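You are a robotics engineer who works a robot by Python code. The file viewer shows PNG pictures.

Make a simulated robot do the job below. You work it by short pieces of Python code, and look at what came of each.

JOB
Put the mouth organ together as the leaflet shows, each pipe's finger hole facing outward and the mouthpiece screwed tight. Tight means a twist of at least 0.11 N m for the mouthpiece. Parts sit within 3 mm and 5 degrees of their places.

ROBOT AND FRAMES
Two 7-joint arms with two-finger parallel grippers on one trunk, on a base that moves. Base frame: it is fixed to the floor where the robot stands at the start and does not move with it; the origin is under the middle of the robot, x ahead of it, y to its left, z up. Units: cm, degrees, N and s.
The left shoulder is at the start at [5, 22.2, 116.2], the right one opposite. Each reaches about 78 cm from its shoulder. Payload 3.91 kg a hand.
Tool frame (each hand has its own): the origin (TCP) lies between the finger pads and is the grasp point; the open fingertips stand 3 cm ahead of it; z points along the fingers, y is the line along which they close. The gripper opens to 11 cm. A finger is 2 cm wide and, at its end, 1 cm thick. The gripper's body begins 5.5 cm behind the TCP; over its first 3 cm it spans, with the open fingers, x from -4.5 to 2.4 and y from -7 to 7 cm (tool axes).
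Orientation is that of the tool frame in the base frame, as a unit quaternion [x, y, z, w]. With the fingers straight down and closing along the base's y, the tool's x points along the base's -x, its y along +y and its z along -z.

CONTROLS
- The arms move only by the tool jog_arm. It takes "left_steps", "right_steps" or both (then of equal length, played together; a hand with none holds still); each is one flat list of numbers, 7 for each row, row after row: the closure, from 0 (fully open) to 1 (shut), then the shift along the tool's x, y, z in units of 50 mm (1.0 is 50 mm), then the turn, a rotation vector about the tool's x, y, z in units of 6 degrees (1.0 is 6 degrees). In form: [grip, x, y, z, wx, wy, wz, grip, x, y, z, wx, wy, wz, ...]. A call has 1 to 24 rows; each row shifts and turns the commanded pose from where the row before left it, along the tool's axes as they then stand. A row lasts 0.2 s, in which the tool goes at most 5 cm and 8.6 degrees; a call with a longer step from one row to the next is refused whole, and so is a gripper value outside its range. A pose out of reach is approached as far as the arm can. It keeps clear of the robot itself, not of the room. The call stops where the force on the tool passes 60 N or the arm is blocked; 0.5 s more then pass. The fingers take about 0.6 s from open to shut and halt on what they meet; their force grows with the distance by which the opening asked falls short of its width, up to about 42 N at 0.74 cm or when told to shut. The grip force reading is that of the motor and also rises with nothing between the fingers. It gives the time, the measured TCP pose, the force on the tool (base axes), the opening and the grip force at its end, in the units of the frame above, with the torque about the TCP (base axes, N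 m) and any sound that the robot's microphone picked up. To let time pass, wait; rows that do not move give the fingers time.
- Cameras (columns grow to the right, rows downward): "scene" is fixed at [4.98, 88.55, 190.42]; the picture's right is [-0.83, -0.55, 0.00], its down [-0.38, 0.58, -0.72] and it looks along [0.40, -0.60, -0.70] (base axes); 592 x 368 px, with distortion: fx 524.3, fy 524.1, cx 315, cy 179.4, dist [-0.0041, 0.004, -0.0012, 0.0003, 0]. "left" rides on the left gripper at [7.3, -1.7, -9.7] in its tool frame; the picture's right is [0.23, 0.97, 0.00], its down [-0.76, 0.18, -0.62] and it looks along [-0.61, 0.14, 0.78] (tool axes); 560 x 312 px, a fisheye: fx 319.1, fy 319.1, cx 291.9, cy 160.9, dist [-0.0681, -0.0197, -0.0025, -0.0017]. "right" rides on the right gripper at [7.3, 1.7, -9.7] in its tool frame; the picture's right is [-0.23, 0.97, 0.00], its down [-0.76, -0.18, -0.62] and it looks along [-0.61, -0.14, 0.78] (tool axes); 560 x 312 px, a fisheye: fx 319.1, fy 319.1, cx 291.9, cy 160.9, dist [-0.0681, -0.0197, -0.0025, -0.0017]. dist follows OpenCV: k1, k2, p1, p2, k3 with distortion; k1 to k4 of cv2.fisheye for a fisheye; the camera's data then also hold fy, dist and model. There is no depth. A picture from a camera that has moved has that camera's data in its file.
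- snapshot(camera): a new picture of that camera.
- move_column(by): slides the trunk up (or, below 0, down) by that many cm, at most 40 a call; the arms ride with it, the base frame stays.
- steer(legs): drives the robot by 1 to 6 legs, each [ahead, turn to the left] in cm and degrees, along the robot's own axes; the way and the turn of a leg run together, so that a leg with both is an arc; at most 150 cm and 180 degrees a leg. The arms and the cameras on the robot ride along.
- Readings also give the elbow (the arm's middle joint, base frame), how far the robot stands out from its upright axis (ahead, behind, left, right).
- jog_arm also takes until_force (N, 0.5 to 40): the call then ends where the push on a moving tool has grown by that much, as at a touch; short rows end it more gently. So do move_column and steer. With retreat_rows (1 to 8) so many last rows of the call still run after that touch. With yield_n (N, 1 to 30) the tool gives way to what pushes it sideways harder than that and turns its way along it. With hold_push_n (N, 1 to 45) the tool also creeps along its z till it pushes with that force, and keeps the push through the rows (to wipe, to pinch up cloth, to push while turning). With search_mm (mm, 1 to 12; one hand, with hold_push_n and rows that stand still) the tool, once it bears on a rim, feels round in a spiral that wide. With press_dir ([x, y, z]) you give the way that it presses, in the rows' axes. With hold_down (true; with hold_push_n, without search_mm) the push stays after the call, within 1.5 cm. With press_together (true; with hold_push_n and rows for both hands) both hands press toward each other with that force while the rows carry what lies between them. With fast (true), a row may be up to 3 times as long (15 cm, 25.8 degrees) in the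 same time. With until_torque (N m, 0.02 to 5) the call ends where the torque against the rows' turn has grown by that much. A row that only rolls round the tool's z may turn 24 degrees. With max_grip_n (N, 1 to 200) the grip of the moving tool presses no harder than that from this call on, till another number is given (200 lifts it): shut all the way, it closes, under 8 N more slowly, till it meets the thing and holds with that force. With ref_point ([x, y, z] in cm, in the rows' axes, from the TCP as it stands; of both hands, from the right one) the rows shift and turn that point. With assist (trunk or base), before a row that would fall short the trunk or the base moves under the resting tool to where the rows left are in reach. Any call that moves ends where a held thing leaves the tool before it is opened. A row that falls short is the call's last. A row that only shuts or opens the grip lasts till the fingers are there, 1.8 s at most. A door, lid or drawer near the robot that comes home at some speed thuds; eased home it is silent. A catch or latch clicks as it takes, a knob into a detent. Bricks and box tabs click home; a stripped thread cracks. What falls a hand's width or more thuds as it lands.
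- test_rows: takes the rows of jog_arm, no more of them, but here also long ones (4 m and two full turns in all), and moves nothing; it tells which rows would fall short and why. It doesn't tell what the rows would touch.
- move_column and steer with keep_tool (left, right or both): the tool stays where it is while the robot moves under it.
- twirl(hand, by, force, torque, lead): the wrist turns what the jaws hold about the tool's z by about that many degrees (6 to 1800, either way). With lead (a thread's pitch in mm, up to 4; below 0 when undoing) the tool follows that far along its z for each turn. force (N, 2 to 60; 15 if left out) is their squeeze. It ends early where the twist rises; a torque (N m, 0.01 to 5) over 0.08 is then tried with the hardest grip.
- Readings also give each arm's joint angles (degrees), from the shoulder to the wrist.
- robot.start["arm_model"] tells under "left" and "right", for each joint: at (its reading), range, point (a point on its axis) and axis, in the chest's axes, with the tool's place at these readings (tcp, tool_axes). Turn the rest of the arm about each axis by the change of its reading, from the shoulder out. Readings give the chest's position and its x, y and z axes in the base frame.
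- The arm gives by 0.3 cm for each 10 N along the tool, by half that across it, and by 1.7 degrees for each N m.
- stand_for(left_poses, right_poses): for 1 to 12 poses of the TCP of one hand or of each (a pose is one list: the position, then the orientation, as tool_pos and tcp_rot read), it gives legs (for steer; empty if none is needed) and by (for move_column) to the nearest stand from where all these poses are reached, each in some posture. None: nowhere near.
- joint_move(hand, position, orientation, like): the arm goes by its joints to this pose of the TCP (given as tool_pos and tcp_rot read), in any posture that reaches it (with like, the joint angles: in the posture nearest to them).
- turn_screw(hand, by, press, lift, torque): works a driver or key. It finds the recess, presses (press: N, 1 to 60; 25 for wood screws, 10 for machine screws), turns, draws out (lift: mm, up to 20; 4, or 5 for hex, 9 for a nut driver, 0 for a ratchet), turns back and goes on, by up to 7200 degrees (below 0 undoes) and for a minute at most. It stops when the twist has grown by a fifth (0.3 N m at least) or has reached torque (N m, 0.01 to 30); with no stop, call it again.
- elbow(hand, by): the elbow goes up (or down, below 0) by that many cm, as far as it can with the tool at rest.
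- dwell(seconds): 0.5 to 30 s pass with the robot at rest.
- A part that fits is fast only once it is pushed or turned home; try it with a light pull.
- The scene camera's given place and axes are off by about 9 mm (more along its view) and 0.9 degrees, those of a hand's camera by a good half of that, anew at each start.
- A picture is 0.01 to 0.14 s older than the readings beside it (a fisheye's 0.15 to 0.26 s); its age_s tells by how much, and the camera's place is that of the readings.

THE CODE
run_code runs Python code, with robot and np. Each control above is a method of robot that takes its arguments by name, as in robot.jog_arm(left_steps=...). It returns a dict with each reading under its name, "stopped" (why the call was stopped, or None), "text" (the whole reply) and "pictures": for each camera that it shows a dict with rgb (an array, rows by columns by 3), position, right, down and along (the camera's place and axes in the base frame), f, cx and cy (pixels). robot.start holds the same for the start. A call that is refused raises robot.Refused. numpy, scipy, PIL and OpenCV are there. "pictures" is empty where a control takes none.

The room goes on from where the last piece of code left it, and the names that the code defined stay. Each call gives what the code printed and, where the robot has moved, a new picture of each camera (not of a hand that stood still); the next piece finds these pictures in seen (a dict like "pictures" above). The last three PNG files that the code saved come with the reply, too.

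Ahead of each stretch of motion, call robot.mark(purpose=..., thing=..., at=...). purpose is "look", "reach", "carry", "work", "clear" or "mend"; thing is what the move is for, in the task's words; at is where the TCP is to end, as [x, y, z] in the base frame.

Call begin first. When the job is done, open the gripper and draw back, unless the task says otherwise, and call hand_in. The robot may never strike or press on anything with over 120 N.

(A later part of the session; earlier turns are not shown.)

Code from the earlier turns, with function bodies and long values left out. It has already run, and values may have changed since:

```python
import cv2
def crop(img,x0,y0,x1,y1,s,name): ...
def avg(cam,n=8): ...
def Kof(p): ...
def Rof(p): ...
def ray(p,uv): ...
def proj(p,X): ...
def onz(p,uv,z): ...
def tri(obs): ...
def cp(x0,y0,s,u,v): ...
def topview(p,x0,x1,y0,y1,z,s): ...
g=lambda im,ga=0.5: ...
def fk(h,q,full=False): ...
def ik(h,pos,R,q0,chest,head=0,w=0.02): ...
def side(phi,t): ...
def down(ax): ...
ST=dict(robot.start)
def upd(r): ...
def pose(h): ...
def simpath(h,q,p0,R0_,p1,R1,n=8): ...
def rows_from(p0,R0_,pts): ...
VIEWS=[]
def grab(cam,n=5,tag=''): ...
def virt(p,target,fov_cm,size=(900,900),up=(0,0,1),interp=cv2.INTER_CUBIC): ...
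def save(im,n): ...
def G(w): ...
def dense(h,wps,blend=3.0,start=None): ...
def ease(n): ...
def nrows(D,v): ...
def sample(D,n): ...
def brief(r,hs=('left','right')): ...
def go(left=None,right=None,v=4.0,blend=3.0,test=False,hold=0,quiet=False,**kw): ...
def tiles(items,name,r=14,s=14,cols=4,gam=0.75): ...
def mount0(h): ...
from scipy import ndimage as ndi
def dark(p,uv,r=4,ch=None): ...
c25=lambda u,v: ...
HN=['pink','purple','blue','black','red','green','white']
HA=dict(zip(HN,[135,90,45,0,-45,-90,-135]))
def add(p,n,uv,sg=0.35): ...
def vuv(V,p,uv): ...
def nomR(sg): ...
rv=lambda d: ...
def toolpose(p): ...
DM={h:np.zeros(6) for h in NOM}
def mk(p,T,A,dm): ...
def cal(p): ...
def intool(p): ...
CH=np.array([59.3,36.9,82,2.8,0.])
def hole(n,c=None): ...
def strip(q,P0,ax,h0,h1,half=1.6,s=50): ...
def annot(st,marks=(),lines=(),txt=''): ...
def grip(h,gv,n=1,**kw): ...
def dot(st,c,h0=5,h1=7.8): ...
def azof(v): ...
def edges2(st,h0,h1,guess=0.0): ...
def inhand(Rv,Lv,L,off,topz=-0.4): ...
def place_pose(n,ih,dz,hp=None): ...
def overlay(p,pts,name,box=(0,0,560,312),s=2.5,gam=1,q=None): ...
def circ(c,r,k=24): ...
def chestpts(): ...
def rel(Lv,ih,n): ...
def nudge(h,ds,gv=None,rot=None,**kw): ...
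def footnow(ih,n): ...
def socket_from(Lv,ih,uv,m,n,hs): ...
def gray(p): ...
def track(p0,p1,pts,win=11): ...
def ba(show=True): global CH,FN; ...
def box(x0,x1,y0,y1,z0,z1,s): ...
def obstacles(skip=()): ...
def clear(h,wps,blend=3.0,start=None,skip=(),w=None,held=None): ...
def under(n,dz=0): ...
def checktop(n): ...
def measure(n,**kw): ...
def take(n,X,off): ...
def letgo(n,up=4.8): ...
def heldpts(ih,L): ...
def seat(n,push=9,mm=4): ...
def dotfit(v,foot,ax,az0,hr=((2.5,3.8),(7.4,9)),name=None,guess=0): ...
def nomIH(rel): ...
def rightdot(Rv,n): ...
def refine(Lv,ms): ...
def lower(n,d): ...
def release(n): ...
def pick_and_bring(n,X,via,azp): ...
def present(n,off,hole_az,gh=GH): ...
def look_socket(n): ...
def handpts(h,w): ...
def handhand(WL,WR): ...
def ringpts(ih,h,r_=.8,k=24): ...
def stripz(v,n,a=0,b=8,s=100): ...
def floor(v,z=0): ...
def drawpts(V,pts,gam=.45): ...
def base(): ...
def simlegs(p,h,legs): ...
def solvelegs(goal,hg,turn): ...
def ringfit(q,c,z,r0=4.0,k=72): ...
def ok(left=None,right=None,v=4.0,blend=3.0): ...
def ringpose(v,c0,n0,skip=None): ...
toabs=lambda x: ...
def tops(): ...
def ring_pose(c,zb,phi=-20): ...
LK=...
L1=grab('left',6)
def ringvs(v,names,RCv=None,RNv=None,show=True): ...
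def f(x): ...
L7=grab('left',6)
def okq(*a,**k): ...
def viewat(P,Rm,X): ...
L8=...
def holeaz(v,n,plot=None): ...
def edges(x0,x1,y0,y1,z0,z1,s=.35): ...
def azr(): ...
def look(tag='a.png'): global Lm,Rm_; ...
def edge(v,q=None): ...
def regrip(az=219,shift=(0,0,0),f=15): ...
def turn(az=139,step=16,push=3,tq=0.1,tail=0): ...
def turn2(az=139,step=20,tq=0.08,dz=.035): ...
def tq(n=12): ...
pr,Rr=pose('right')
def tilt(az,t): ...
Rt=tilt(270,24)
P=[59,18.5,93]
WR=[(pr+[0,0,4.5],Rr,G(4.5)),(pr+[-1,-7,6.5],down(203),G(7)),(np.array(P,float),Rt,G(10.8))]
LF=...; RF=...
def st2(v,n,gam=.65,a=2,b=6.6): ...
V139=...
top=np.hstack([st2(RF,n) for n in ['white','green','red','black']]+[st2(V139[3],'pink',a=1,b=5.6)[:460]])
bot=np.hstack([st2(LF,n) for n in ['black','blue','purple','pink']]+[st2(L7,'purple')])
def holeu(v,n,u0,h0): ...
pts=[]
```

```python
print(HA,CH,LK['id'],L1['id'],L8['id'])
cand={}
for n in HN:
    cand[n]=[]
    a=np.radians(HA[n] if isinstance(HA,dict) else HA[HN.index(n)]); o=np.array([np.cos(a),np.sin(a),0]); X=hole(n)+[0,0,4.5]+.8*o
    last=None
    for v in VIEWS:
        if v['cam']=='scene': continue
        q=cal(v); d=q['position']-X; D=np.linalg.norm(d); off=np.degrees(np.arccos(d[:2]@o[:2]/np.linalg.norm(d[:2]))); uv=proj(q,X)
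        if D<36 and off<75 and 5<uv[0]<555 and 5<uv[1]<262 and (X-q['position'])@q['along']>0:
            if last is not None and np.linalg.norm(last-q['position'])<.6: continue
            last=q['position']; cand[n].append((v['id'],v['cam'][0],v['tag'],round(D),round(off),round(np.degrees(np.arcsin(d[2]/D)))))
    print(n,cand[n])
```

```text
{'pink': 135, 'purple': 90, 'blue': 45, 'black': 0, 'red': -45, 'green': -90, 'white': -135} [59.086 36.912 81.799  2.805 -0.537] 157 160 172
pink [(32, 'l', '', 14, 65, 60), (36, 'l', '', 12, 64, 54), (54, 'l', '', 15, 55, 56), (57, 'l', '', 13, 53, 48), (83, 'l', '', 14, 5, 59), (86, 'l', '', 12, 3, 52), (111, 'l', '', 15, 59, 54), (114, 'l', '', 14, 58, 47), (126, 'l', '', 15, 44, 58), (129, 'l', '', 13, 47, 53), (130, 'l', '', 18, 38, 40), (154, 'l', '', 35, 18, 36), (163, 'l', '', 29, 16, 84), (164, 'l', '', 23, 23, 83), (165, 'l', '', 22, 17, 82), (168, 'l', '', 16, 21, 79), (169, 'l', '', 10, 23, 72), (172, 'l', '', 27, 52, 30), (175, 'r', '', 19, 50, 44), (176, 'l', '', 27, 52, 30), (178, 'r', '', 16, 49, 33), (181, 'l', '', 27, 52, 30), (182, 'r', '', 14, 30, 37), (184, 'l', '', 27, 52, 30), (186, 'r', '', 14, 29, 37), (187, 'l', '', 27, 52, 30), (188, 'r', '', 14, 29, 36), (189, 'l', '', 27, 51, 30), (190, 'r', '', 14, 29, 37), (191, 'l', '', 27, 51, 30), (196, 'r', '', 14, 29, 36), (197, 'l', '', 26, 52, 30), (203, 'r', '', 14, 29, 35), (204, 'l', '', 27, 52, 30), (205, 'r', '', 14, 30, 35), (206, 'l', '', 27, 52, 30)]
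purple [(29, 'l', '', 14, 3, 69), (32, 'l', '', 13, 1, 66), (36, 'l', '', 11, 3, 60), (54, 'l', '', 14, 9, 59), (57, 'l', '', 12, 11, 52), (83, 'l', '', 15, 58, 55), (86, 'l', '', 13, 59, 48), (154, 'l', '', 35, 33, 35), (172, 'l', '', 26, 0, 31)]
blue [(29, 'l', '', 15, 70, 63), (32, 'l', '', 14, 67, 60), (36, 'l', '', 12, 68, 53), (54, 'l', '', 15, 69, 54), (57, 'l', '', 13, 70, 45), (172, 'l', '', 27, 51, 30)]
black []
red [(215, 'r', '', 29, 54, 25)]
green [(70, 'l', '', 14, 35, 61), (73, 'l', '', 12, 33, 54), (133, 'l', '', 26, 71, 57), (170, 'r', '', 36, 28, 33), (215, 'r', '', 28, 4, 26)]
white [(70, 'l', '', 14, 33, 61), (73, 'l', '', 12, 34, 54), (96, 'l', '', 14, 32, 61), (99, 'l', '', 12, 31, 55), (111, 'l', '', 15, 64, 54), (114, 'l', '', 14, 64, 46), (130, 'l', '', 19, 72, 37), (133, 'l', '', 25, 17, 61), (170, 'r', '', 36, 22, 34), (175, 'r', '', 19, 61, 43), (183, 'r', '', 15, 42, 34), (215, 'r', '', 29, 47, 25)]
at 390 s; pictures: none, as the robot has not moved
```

```python
def holemask(q,UV,c,th,rho,f,H):
    D=ray(q,UV); O=q['position']-c; a=np.radians(th); n=np.array([np.cos(a),np.sin(a),0]); e=np.array([-n[1],n[0],0])
    o=np.array([O@n,O@e,O[2]-H]); d=np.c_[D@n,D@e,D[:,2]]
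    A=d[:,0]**2+d[:,1]**2; B=o[0]*d[:,0]+o[1]*d[:,1]; C=o[0]**2+o[1]**2-.64; dis=B*B-A*C
    tp_=np.where(dis>0,(-B-np.sqrt(np.maximum(dis,0)))/A,1e9)
    A=d[:,1]**2+d[:,2]**2; B=o[1]*d[:,1]+o[2]*d[:,2]; C=o[1]**2+o[2]**2-rho**2; dis=B*B-A*C; sq=np.sqrt(np.maximum(dis,0))
    t0,t1=(-B-sq)/A,(-B+sq)/A; s0,s1=(f-o[0])/d[:,0],(.5-o[0])/d[:,0]
    lo=np.maximum(t0,np.minimum(s0,s1)); hi=np.minimum(t1,np.maximum(s0,s1))
    return (dis>0)&(lo<hi)&(lo<tp_)
def prep(v,n,du,lim=(-.78,.78)):
    q=cal(v); c=hole(n).copy(); d=q['position']-c; d[2]=0; d/=np.linalg.norm(d); e=np.cross([0,0,1],d); c=c+du*e
    a=np.radians(HA[n]); X=c+[.8*np.cos(a),.8*np.sin(a),4.55]; uv=proj(q,X); r=int(319*.75/np.linalg.norm(X-q['position']))+2
    x0,y0=int(round(uv[0]))-r,int(round(uv[1]))-r; N=2*r+1; S=6
    xs=x0+(np.arange(N*S)+.5)/S-.5; ys=y0+(np.arange(N*S)+.5)/S-.5; UVs=np.stack(np.meshgrid(xs,ys),-1).reshape(-1,2)
    UV=np.stack(np.meshgrid(x0+np.arange(N),y0+np.arange(N)),-1).reshape(-1,2); D=ray(q,UV); t=((c-q['position'])@d)/(D@d); P=q['position']+D*t[:,None]-c; u=P@e; h=P[:,2]
    im=v['rgb'][...,:2].mean(2); hc=h[len(h)//2]
    def at(hh):
        w=proj(q,c+u[:,None]*e+np.array([0,0,hh])); return ndi.map_coordinates(im,[w[:,1],w[:,0]],order=3)
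    lo=np.mean([at(hc-k) for k in (.8,.9,1.,1.1)],0); hi=np.mean([at(hc+k) for k in ((.7,.8,.9,1.) if r<16 else (.55,.6))],0)
    w=np.clip((h-hc+.95)/1.8,0,1); bg=lo*(1-w)+hi*w
    return dict(q=q,c=c,UVs=UVs,N=N,S=S,I=im[y0:y0+N,x0:x0+N].ravel(),bg=bg,m=(u>lim[0])&(u<lim[1])&(np.abs(h-hc)<.6),e=e,n=n)
def model(p,th,rho,f,H,sig,dk,sh,du=0,gm=1.):
    M=holemask(p['q'],p['UVs'],p['c']+du*p['e'],th,rho,f,H).reshape(p['N']*p['S'],-1).astype(float)
    B=ndi.gaussian_filter(M,sig*p['S']); B=B+sh*(B-ndi.gaussian_filter(B,1.0*p['S']))
    B=B.reshape(p['N'],p['S'],p['N'],p['S']).mean((1,3)).ravel()
    return p['bg']*(1-B)+dk*B
def fit(ps,x0,free,steps):
    keys=list(free); 
    def res(z):
        x=dict(x0); x.update({k:x0[k]+z[i]*steps[k] for i,k in enumerate(keys)})
        return np.concatenate([(model(p,x[p['n']],x['rho'],x['f'],x['H'],x['sig'],x['dk'],x['sh'],x['du'])-p['I'])[p['m']] for p in ps]),x
    z=np.zeros(len(keys))
    for it in range(8):
        r0,_=res(z); J=np.array([(res(z+d)[0]-res(z-d)[0])/2 for d in np.eye(len(z))]).T
        z-=np.clip(np.linalg.solve(J.T@J+np.eye(len(z))*1,J.T@r0),-4,4)
    r0,x=res(z); C=np.linalg.inv(J.T@J+np.eye(len(z)))*r0.var()*4
    print({k:(round(float(x[k]),3),round(float(np.sqrt(C[i,i])*steps[k]),3)) for i,k in enumerate(keys)},'rms %.1f'%r0.std()); return x
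steps=dict(rho=.01,f=.01,H=.02,sig=.05,dk=2,sh=.15,du=.012,**{n:1. for n in HN})
X0=dict(rho=.33,f=.83,H=4.55,sig=.7,dk=20,sh=.5,du=0,**{n:HA[n] for n in HN})
for v in V139[:5]:
    st,o=holeaz(v,'pink'); print(o[:2].tolist(),end=' ')
    x=fit([prep(v,'pink',0)],X0,['pink','rho','H','sig','dk','sh','du'],steps)
psL=[prep(LF,'blue',-.063,(-.95,.78)),prep(LF,'purple',-.063),prep(LF,'pink',-.063,(-.78,.7))]
xL=fit(psL,X0,['blue','purple','pink','rho','f','H','sig','dk','sh'],steps)
xL2=fit(psL,X0,['blue','purple','pink','rho','du','f','H','sig','dk','sh'],steps)
psR=[prep(RF,'white',.055,(-.62,.78)),prep(RF,'green',.055),prep(RF,'red',.055,(-.78,.95))]
xR=fit(psR,X0,['white','green','red','rho','f','H','sig','dk','sh'],steps)
xR2=fit(psR,X0,['white','green','red','rho','du','f','H','sig','dk','sh'],steps)
```

```text
[[-0.78, 0.87], [-0.79, 0.86]] {'pink': (132.746, 1.379), 'rho': (0.345, 0.004), 'H': (4.474, 0.009), 'sig': (1.161, 0.151), 'dk': (30.224, 3.348), 'sh': (2.013, 0.927), 'du': (0.047, 0.015)} rms 10.6
[[-0.87, 0.67], [-0.87, 0.77]] {'pink': (133.934, 0.925), 'rho': (0.343, 0.002), 'H': (4.522, 0.005), 'sig': (0.927, 0.124), 'dk': (28.881, 2.163), 'sh': (0.832, 0.491), 'du': (-0.042, 0.01)} rms 7.8
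[[-0.82, 0.73], [-0.82, 0.73]] {'pink': (132.197, 1.786), 'rho': (0.342, 0.004), 'H': (4.478, 0.01), 'sig': (1.36, 0.148), 'dk': (38.272, 4.383), 'sh': (4.32, 1.455), 'du': (0.019, 0.02)} rms 13.5
[[-0.81, 0.75], [-0.81, 0.84]] {'pink': (132.495, 1.312), 'rho': (0.343, 0.003), 'H': (4.469, 0.008), 'sig': (1.189, 0.146), 'dk': (31.765, 3.274), 'sh': (2.119, 0.916), 'du': (0.025, 0.015)} rms 10.5
[[-0.63, 0.9], [-0.63, 0.97]] {'pink': (129.392, 5.039), 'rho': (0.309, 0.012), 'H': (4.606, 0.029), 'sig': (-0.1, 1.807), 'dk': (23.856, 4.766), 'sh': (-0.703, 0.262), 'du': (0.218, 0.056)} rms 18.1
{'blue': (50.652, 0.394), 'purple': (86.019, 0.28), 'pink': (133.769, 0.459), 'rho': (0.346, 0.003), 'f': (0.811, 0.002), 'H': (4.624, 0.003), 'sig': (0.757, 0.063), 'dk': (32.734, 3.053), 'sh': (0.938, 0.281)} rms 6.1
{'blue': (47.331, 0.534), 'purple': (83.497, 0.407), 'pink': (131.486, 0.472), 'rho': (0.349, 0.002), 'du': (0.033, 0.004), 'f': (0.806, 0.001), 'H': (4.621, 0.002), 'sig': (0.741, 0.054), 'dk': (32.193, 2.752), 'sh': (0.86, 0.234)} rms 5.2
{'white': (-137.463, 0.721), 'green': (-92.46, 0.333), 'red': (-45.249, 0.617), 'rho': (0.343, 0.004), 'f': (0.8, 0.001), 'H': (4.559, 0.003), 'sig': (1.064, 0.113), 'dk': (14.335, 4.349), 'sh': (0.709, 0.492)} rms 4.7
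{'white': (-129.765, 0.916), 'green': (-86.41, 0.607), 'red': (-39.149, 0.831), 'rho': (0.332, 0.004), 'du': (-0.084, 0.008), 'f': (0.863, 0.013), 'H': (4.566, 0.004), 'sig': (1.007, 0.102), 'dk': (15.263, 2.682), 'sh': (0.509, 0.4)} rms 3.9
at 390 s; pictures: none, as the robot has not moved
```

```python
for phi,t,P in [(-115,12,[62.7,44.6,87.5]),(-118,14,[63,44.2,87.5])]:
    WL=[(np.array(P),side(phi,t),None)]
    print(viewat(P,side(phi,t),hole('blue')+[.57,.57,4.5]),viewat(P,side(phi,t),hole('purple')+[0,.8,4.5]),viewat(P,side(phi,t),hole('black')+[.8,0,4.5])); ok(WL,v=2); clear('left',WL,w=10.6)
save(np.hstack([st2(VIEWS[i],n,a=.5,b=6.5) for i,n in [(57,'blue'),(83,'purple'),(86,'purple'),(154,'purple'),(154,'blue')]]),'a.png')
```

```text
(array([264., 101.]), 40, 17, -117) (array([316., 110.]), 39, 17, -129) (array([233.,  74.]), 36, 18, -109)
left hand would fall short: row 9 (row 9: the arm is stretched; short by 0.6 cm and 0.0 degrees; the last pose is in reach with the trunk moved by -5.0 cm; with assist the robot looks for a place from which the rows are in reach)
clearance [((3.84, 0.83), ('finger', 'blue')), ((4.0, 0.99), ('finger', 'chest')), ((4.16, 0.99), ('finger', 'purple')), ((4.21, 0.99), ('finger', 'black')), ((4.29, 0.99), ('finger', 'pink')), ((6.07, 0.99), ('finger', 'red'))]
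(array([268., 102.]), 42, 16, -121) (array([320., 110.]), 40, 17, -134) (array([234.,  74.]), 38, 18, -112)
left hand would fall short: row 8, 9 (row 8: the arm is stretched; short by 1.0 cm and 1.0 degrees; the last pose is in reach with the trunk moved by -10.0 cm; with assist the robot looks for a place from which the rows are in reach)
clearance [((3.61, 0.8), ('finger', 'blue')), ((3.9, 0.99), ('finger', 'chest')), ((3.93, 0.97), ('finger', 'black')), ((3.95, 0.99), ('finger', 'purple')), ((4.18, 0.99), ('finger', 'pink')), ((5.71, 0.99), ('finger', 'red'))]
at 390 s; pictures: scene, a.png
```

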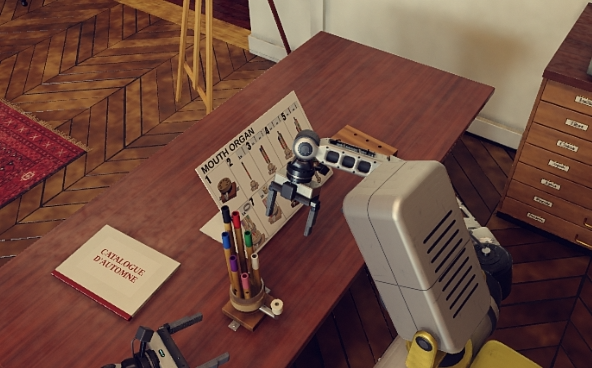

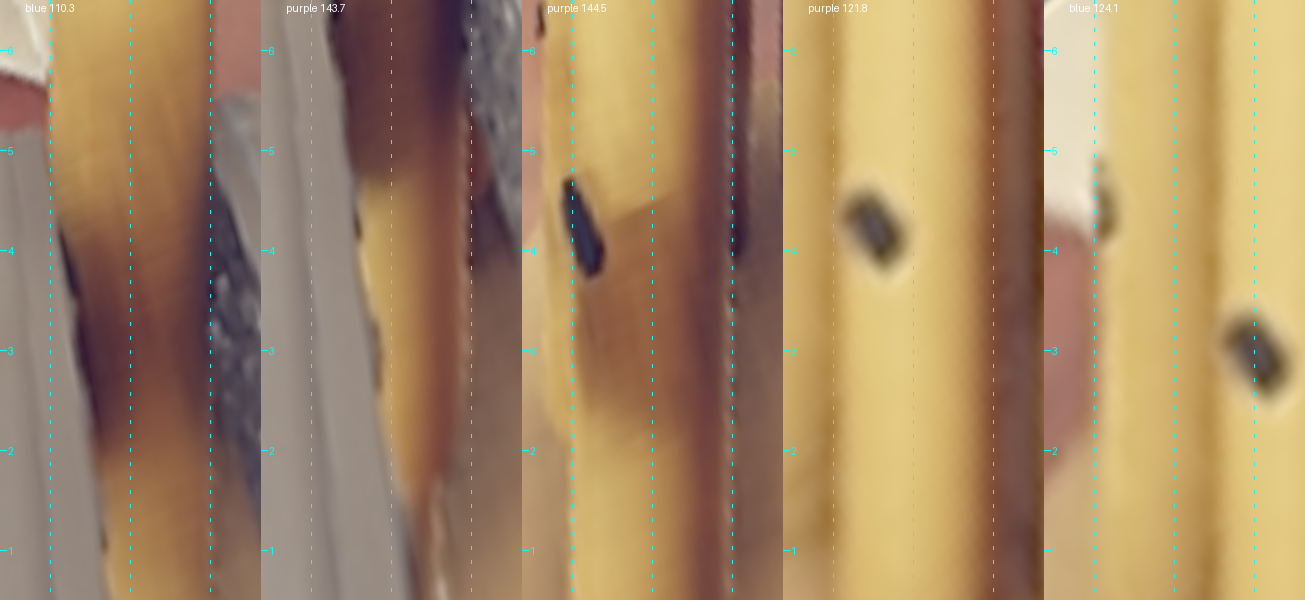

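```python
for phi,t,P in [(-110,14,[61.9,44.4,88]),(-106,14,[61.4,44.4,88]),(-102,14,[61,44.5,88])]:
    WL=[(np.array(P),side(phi,t),None)]
    if ok([(np.array(P)+[.6,0,-.3],side(phi,t),None)],v=2): break
print(phi,P); clear('left',WL,w=10.6)
robot.mark(purpose='look',thing="pipes' finger holes",at=P)
if ok(WL,v=2.5):
    r=go(WL,v=2.5,hold=2)
    LG=grab('left',16)
    crop(LG['rgb'],190,10,400,200,5,'a.png')
    save(cv2.resize(np.hstack([st2(LG,n,gam=.8,a=1,b=7) for n in ['black','blue','purple','pink']]),None,fx=1.3,fy=1.3),'b.png')
```

```text
every row is in reach
-110 [61.9, 44.4, 88]
clearance [((3.62, 0.85), ('finger', 'blue')), ((3.7, 0.99), ('finger', 'pink')), ((3.96, 0.99), ('finger', 'black')), ((4.0, 0.99), ('finger', 'purple')), ((4.4, 0.99), ('finger', 'chest')), ((5.87, 0.99), ('finger', 'red'))]
every row is in reach
t 391.9 stopped: None | sound: []
  left [61.83, 44.21, 88.02] F [-1.0, 0.3, -0.7] T [-0.01, -0.05, -0.01] w 10.63 0.0 q [86.2, 14.9, -132.2, 39.3, -157.6, -81.6, 62.4]
   err left [-0.07 -0.19  0.02] [0.082 0.151 0.232]
at 392 s; pictures: scene, left, a.png, b.png
```

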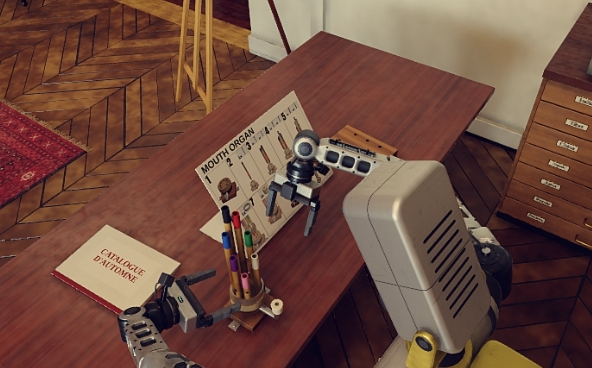

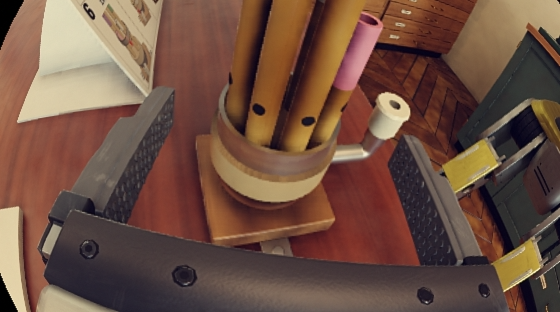

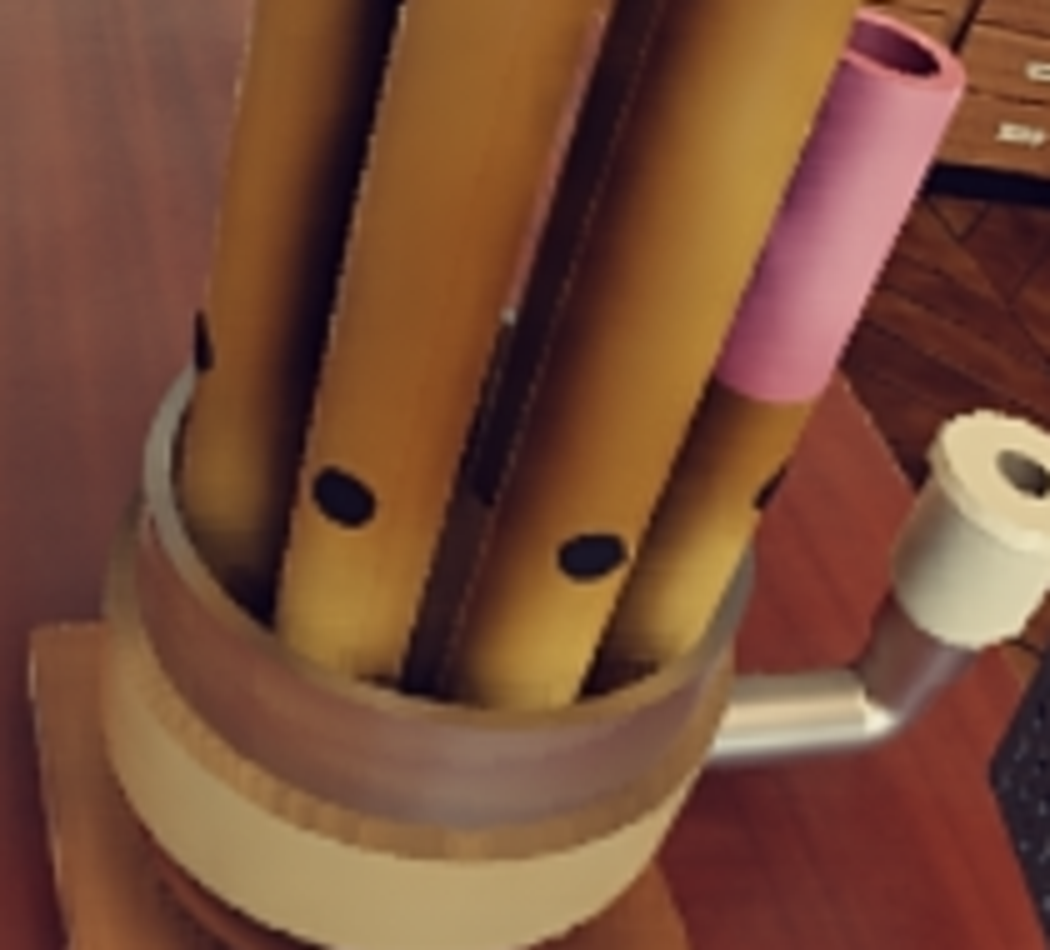

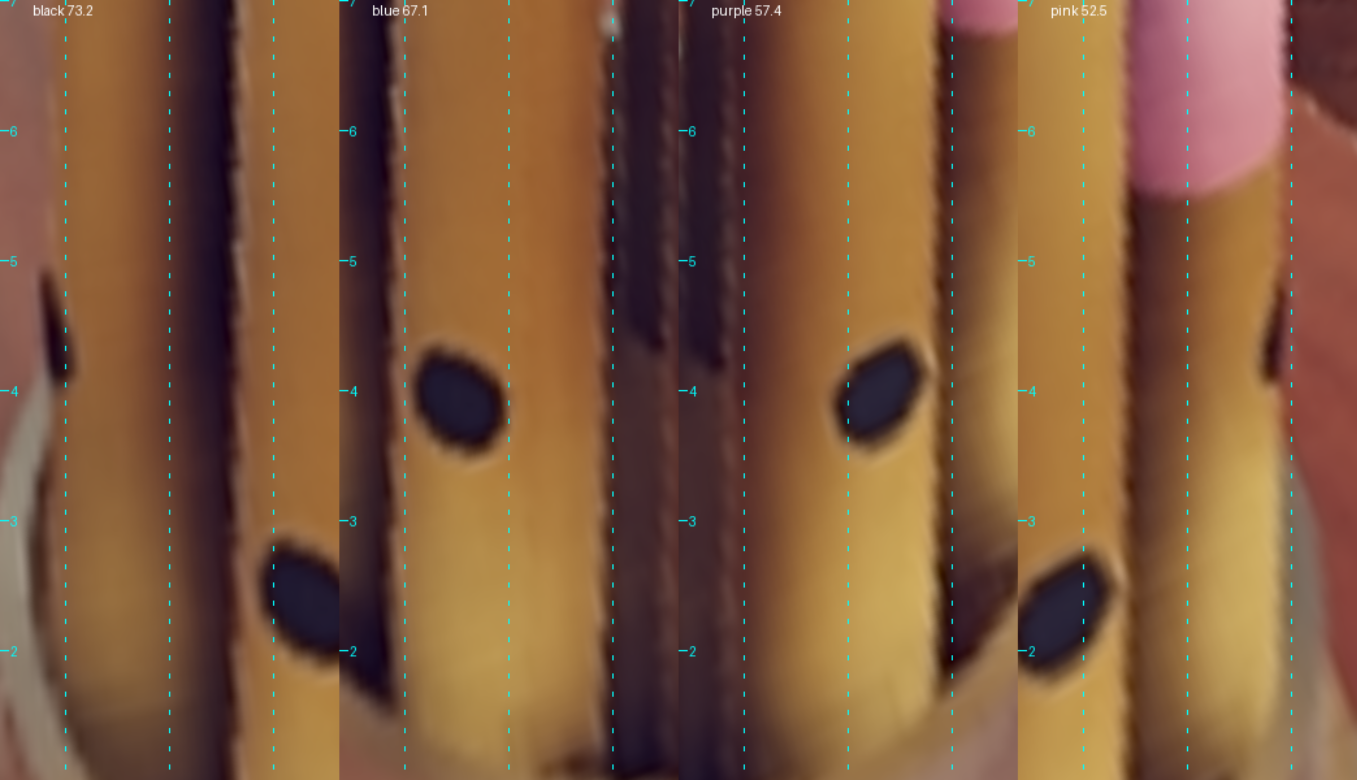

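```python
E={}
for n in ['black','blue','purple','pink']:
    st,o=holeaz(LG,n); print(n,azof(st['n']),o.tolist()); E[n]=o
    hs=st['hs']; pr=st['im'][((hs>2.9)&(hs<3.4))|((hs>5)&(hs<5.5))].mean(0)[:,0]
    print('   L',dict(zip(st['us'][22:60:3].round(2).tolist(),pr[22:60:3].round().tolist()))); print('   R',dict(zip(st['us'][184:222:3].round(2).tolist(),pr[184:222:3].round().tolist())))
X1=dict(X0); X1.update(rho=.347,f=.807,dk=30,sh=.8)
for n,du in [('blue',E['blue'][1:4].mean()),('purple',E['purple'][1:4,1].mean()-.81)]:
    print(n,du)
    x=fit([prep(LG,n,du)],X1,[n,'rho','H','sig','dk','sh'],steps)
    x=fit([prep(LG,n,du)],X1,[n,'rho','H','sig','dk','sh','du'],steps)
X2=dict(x); X2['du']=0
for du in [-.1,-.13]:
    x=fit([prep(LG,'black',du,(-.9,.3))],X2,['black','du'],steps)
```

```text
black 73.21042133705222 [[-1.06, 0.53], [-1.06, 0.53], [-0.94, 0.53], [-1.0, 0.53], [-0.95, 0.53]]
   L {-1.08: 114.0, -1.05: 105.0, -1.02: 95.0, -0.99: 89.0, -0.96: 94.0, -0.93: 104.0, -0.9: 111.0, -0.87: 114.0, -0.84: 115.0, -0.81: 117.0, -0.78: 118.0, -0.75: 120.0, -0.72: 122.0}
   R {0.54: 94.0, 0.57: 109.0, 0.6: 116.0, 0.63: 116.0, 0.66: 115.0, 0.69: 117.0, 0.72: 120.0, 0.75: 123.0, 0.78: 125.0, 0.81: 128.0, 0.84: 130.0, 0.87: 131.0, 0.9: 131.0}
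blue 67.0732113038833 [[-0.89, 0.72], [-0.89, 0.73], [-0.89, 0.73], [-0.89, 0.72], [-0.9, 0.73]]
   L {-1.08: 34.0, -1.05: 31.0, -1.02: 28.0, -0.99: 27.0, -0.96: 30.0, -0.93: 40.0, -0.9: 64.0, -0.87: 92.0, -0.84: 111.0, -0.81: 118.0, -0.78: 123.0, -0.75: 125.0, -0.72: 128.0}
   R {0.54: 134.0, 0.57: 133.0, 0.6: 132.0, 0.63: 129.0, 0.66: 123.0, 0.69: 110.0, 0.72: 87.0, 0.75: 63.0, 0.78: 46.0, 0.81: 40.0, 0.84: 41.0, 0.87: 41.0, 0.9: 39.0}
purple 57.377907480203824 [[-0.97, 0.67], [-0.96, 0.67], [-0.97, 0.68], [-0.96, 0.67], [-0.96, 0.67]]
   L {-1.08: 36.0, -1.05: 37.0, -1.02: 38.0, -0.99: 43.0, -0.96: 49.0, -0.93: 57.0, -0.9: 61.0, -0.87: 61.0, -0.84: 59.0, -0.81: 58.0, -0.78: 60.0, -0.75: 62.0, -0.72: 65.0}
   R {0.54: 176.0, 0.57: 175.0, 0.6: 171.0, 0.63: 154.0, 0.66: 128.0, 0.69: 96.0, 0.72: 72.0, 0.75: 63.0, 0.78: 64.0, 0.81: 69.0, 0.84: 74.0, 0.87: 78.0, 0.9: 82.0}
pink 52.473172313595505 [[-0.63, 0.71], [-0.71, 0.71], [-1.06, 0.58], [-1.01, 0.68], [-1.02, 0.74]]
   L {-1.08: 156.0, -1.05: 157.0, -1.02: 158.0, -0.99: 159.0, -0.96: 160.0, -0.93: 161.0, -0.9: 162.0, -0.87: 163.0, -0.84: 163.0, -0.81: 164.0, -0.78: 164.0, -0.75: 165.0, -0.72: 166.0}
   R {0.54: 176.0, 0.57: 177.0, 0.6: 178.0, 0.63: 177.0, 0.66: 171.0, 0.69: 159.0, 0.72: 143.0, 0.75: 128.0, 0.78: 121.0, 0.81: 119.0, 0.84: 120.0, 0.87: 121.0, 0.9: 121.0}
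blue -0.08166666666666667
{'blue': (45.675, 0.131), 'rho': (0.359, 0.001), 'H': (4.623, 0.002), 'sig': (0.679, 0.094), 'dk': (15.609, 1.133), 'sh': (0.027, 0.22)} rms 3.8
{'blue': (47.304, 0.637), 'rho': (0.358, 0.001), 'H': (4.629, 0.003), 'sig': (0.693, 0.089), 'dk': (15.827, 1.096), 'sh': (0.068, 0.214), 'du': (-0.021, 0.008)} rms 3.7
purple -0.13666666666666671
{'purple': (85.346, 0.16), 'rho': (0.356, 0.002), 'H': (4.631, 0.002), 'sig': (0.794, 0.097), 'dk': (23.603, 1.66), 'sh': (0.378, 0.305)} rms 5.0
{'purple': (84.727, 0.62), 'rho': (0.356, 0.002), 'H': (4.635, 0.004), 'sig': (0.799, 0.097), 'dk': (23.729, 1.666), 'sh': (0.398, 0.305), 'du': (0.007, 0.007)} rms 5.0
{'black': (-0.668, 0.803), 'du': (-0.021, 0.005)} rms 7.4
{'black': (-0.676, 0.721), 'du': (0.009, 0.004)} rms 6.6
at 392 s; pictures: none, as the robot has not moved
```

```python
ims=[]
for i in [183,175]:
    v=VIEWS[i]; st,o=holeaz(v,'white'); print(i,azof(st['n']),o.tolist()); ims.append(st2(v,'white',gam=.55,a=1,b=7))
    hs=st['hs']; pr=st['im'][((hs>2.6)&(hs<3.4))].mean(0)[:,0]
    print('   L',dict(zip(st['us'][28:70:3].round(2).tolist(),pr[28:70:3].round().tolist()))); print('   R',dict(zip(st['us'][190:232:3].round(2).tolist(),pr[190:232:3].round().tolist())))
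    X3=dict(X1); X3.update(dk=12,sig=1.,sh=.7)
    x=fit([prep(v,'white',0,(-.7,.72))],X3,['white','H','dk','du'],steps)
ims.append(st2(RF,'green',gam=.55,a=1,b=7)); ims.append(st2(RF,'red',gam=.55,a=1,b=7))
save(cv2.resize(np.hstack(ims),None,fx=1.3,fy=1.3),'a.png')
st=strip(cal(RF),hole('green'),[0,0,1],1.5,10,half=4,s=100); hs=st['hs']; us=st['us']
for a,b in [(2.6,3.6),(5,6.5),(8,9.5)]:
    pr=st['im'][(hs>a)&(hs<b)].mean(0)[:,0]; d=np.gradient(ndi.gaussian_filter1d(pr,2)); k=[i for i in range(1,len(d)-1) if abs(d[i])>abs(d[i-1]) and abs(d[i])>=abs(d[i+1]) and abs(d[i])>.9]
    print(a,[(round(float(us[i]),2),round(float(d[i]),1)) for i in k])
st['im']=g(st['im'],.6); save(annot(st,lines=(-.8,0,.8)),'b.png')
```

```text
183 -174.81258498135415 [[-1.0, 0.95], [-1.02, 0.93], [-0.76, 0.95], [-0.67, 0.86], [-0.73, 0.58]]
   L {-1.02: 27.0, -0.99: 28.0, -0.96: 29.0, -0.93: 29.0, -0.9: 30.0, -0.87: 30.0, -0.84: 31.0, -0.81: 31.0, -0.78: 31.0, -0.75: 32.0, -0.72: 32.0, -0.69: 33.0, -0.66: 33.0, -0.63: 33.0}
   R {0.6: 106.0, 0.63: 107.0, 0.66: 108.0, 0.69: 109.0, 0.72: 110.0, 0.75: 112.0, 0.78: 114.0, 0.81: 116.0, 0.84: 116.0, 0.87: 111.0, 0.9: 97.0, 0.93: 73.0, 0.96: 47.0, 0.99: 27.0}
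{'white': (-167.0, 7.858), 'H': (4.715, 0.02), 'dk': (10.071, 1.899), 'du': (0.384, 0.102)} rms 9.3
175 166.5011441729671 [[-0.88, 0.74], [-0.92, 0.72], [-0.89, 0.86], [-0.88, 0.91], [-0.9, 0.97]]
   L {-1.02: 42.0, -0.99: 47.0, -0.96: 55.0, -0.93: 67.0, -0.9: 82.0, -0.87: 94.0, -0.84: 107.0, -0.81: 114.0, -0.78: 121.0, -0.75: 124.0, -0.72: 127.0, -0.69: 128.0, -0.66: 129.0, -0.63: 130.0}
   R {0.6: 85.0, 0.63: 82.0, 0.66: 78.0, 0.69: 73.0, 0.72: 63.0, 0.75: 53.0, 0.78: 47.0, 0.81: 47.0, 0.84: 52.0, 0.87: 58.0, 0.9: 64.0, 0.93: 66.0, 0.96: 67.0, 0.99: 69.0}
{'white': (-137.068, 0.621), 'H': (4.477, 0.007), 'dk': (9.423, 0.685), 'du': (-0.065, 0.006)} rms 1.6
2.6 [(-3.75, 1.7), (-3.43, -7.5), (-2.73, 2.8), (-1.16, 2.0), (-0.68, 1.4), (0.88, -5.4), (1.1, 1.7), (1.76, 1.0), (1.96, 0.9), (2.7, -3.2), (3.19, 7.3), (3.47, -2.6)]
5 [(-2.68, -7.0), (-2.45, 1.0), (-1.42, -1.7), (-1.21, 8.4), (-0.84, -7.8), (-0.63, 1.7), (0.87, -5.8), (1.09, 1.6), (1.38, 1.0), (1.71, 1.3), (2.69, -2.0), (3.12, 5.5)]
8 [(-3.35, -9.0), (-2.78, 3.6), (-0.93, 1.0), (-0.76, 1.3), (-0.71, 1.3), (0.86, -5.8), (1.08, 2.0), (1.67, 1.2), (2.68, -2.8), (2.96, 0.9), (3.15, -1.8)]
at 392 s; pictures: a.png, b.png
```

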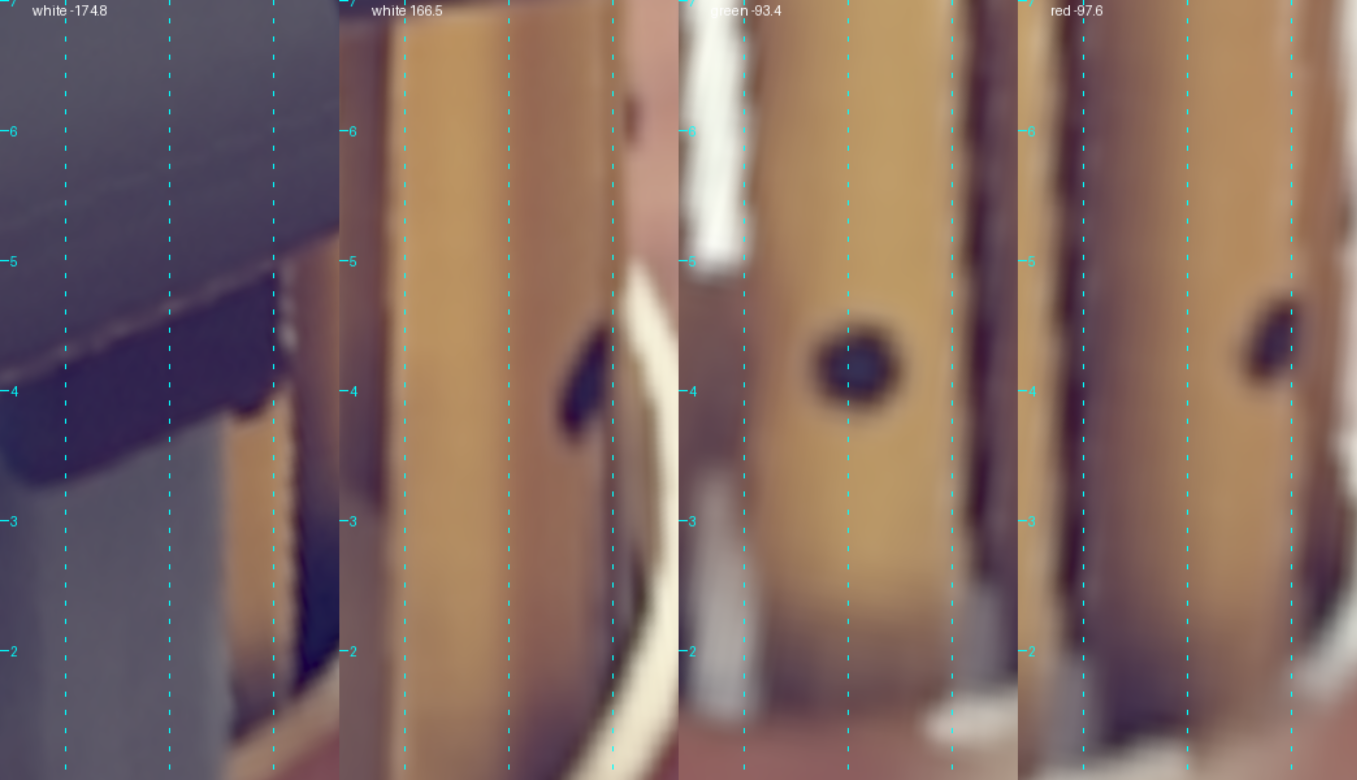

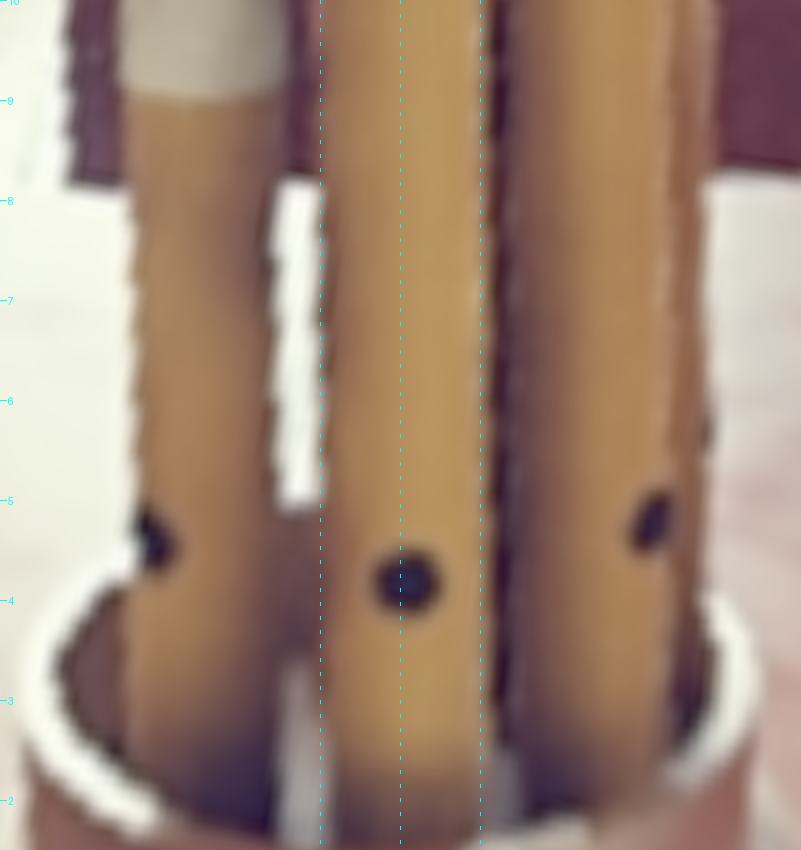

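```python
p,R=pose('left')
WL=[(p+[.6,5,1.2],R,None),(np.array([58.,58,92]),R,None)]
clear('left',WL,w=10.6)
robot.mark(purpose='clear',thing='mouth organ',at=[58,58,92])
if ok(WL,v=3):
    r=go(WL,v=3,hold=1)
    SZ=grab('scene',8); brief(r)
    s0=robot.start['pictures']['scene']['rgb']
    save(cv2.resize(np.hstack([s0[20:368,40:500],SZ['rgb'][20:368,40:500].astype(np.uint8)]),None,fx=1.6,fy=1.6,interpolation=cv2.INTER_CUBIC),'a.png')
    crop(SZ['rgb'],170,190,330,350,6,'b.png')
```

```text
clearance [((3.52, 0.0), ('finger', 'pink')), ((3.82, 0.0), ('finger', 'black')), ((3.88, 0.0), ('finger', 'blue')), ((3.89, 0.0), ('finger', 'purple')), ((4.4, 0.0), ('finger', 'chest')), ((5.72, 0.0), ('finger', 'red'))]
every row is in reach
t 393.7 stopped: None | sound: []
  left [57.99, 58.32, 91.83] F [-0.5, 0.0, 0.0] T [0.01, 0.01, 0.0] w 10.63 0.1 q [98.3, 37.5, -137.7, 60.5, -163.5, -85.9, 58.1]
   err left [-0.01  0.32 -0.17] [-0.017 -0.098 -0.126]
t 393.7 stopped: None | sound: []
  left [57.99, 58.32, 91.83] F [-0.5, 0.0, 0.0] T [0.01, 0.01, 0.0] w 10.63 0.1 q [98.3, 37.5, -137.7, 60.5, -163.5, -85.9, 58.1]
  right [58.88, 18.51, 92.83] F [-0.4, 0.3, -0.4] T [-0.04, 0.01, 0.01] w 10.82 0.0 q [76.2, 40.1, -62.6, 72.0, 96.0, -93.9, -64.0]
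at 394 s; pictures: scene, left, a.png, b.png
```

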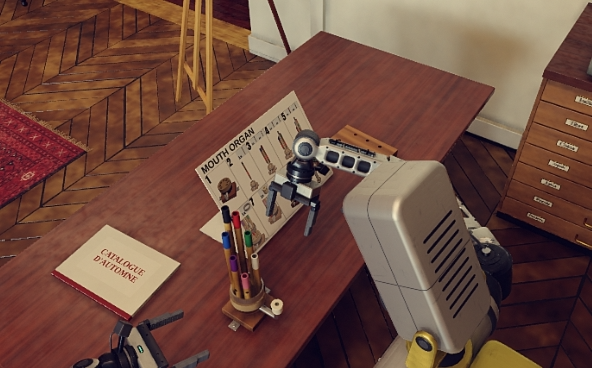

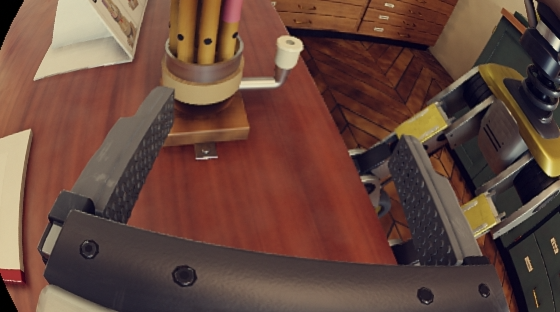

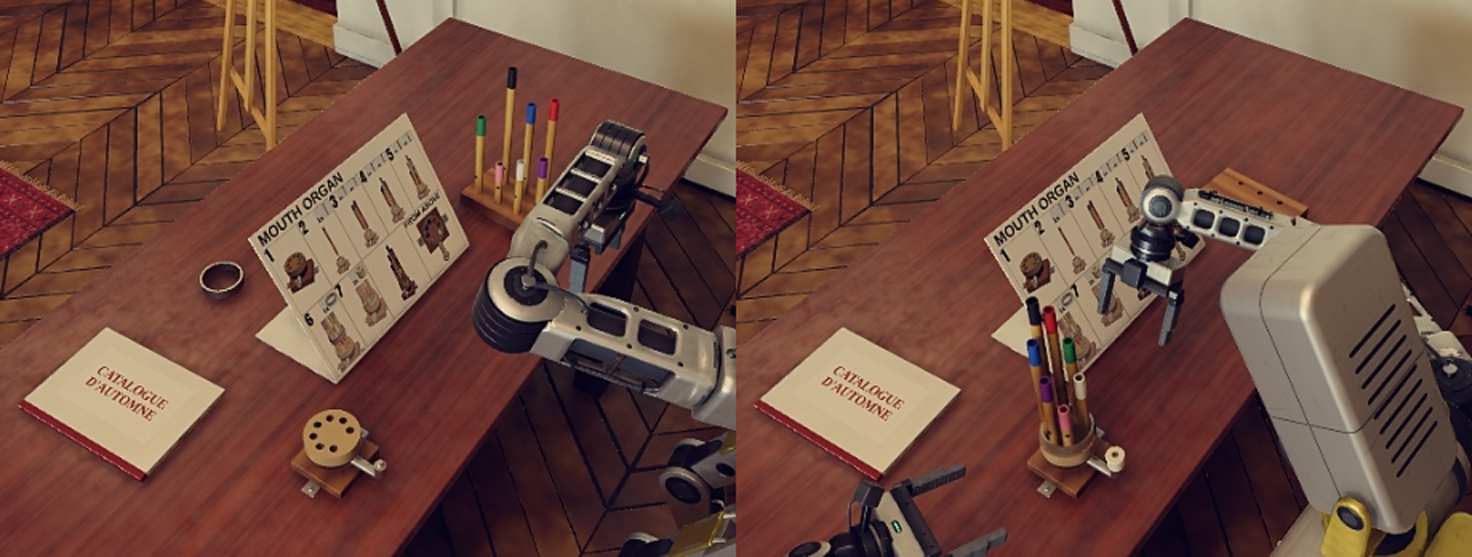

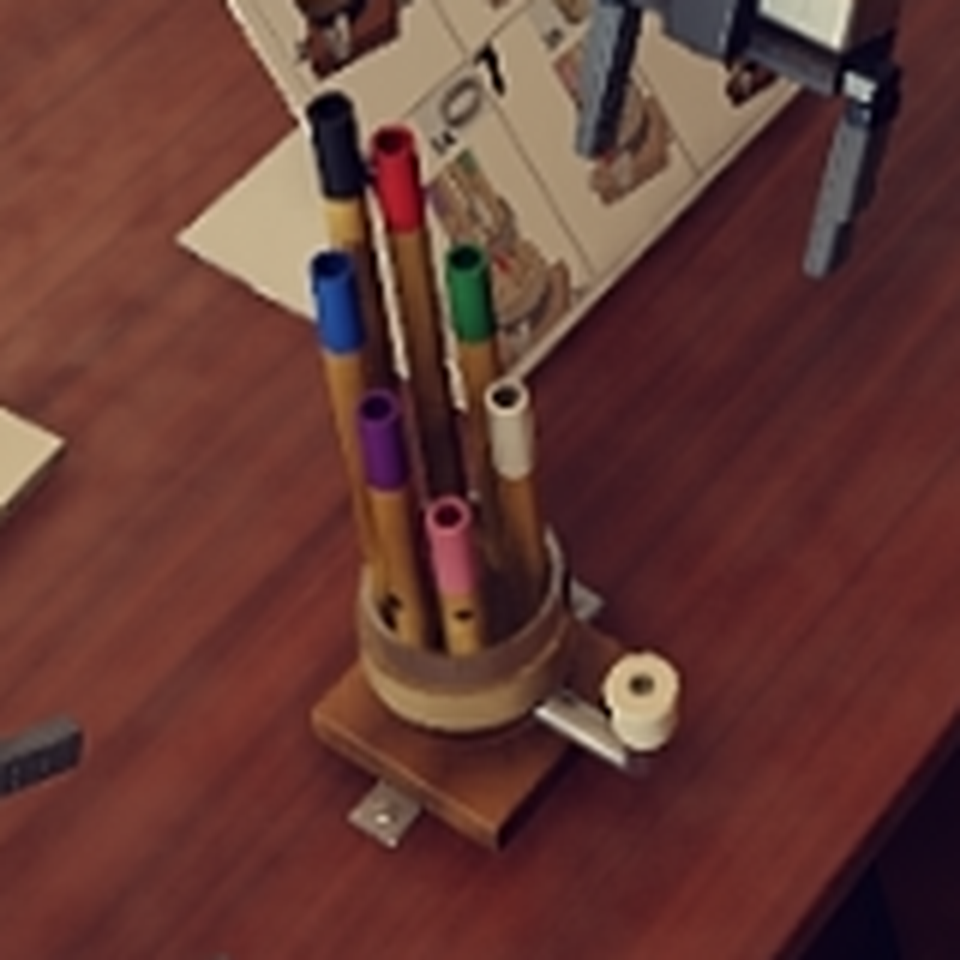

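Request:
hand_in()

```text
Handed in.
```

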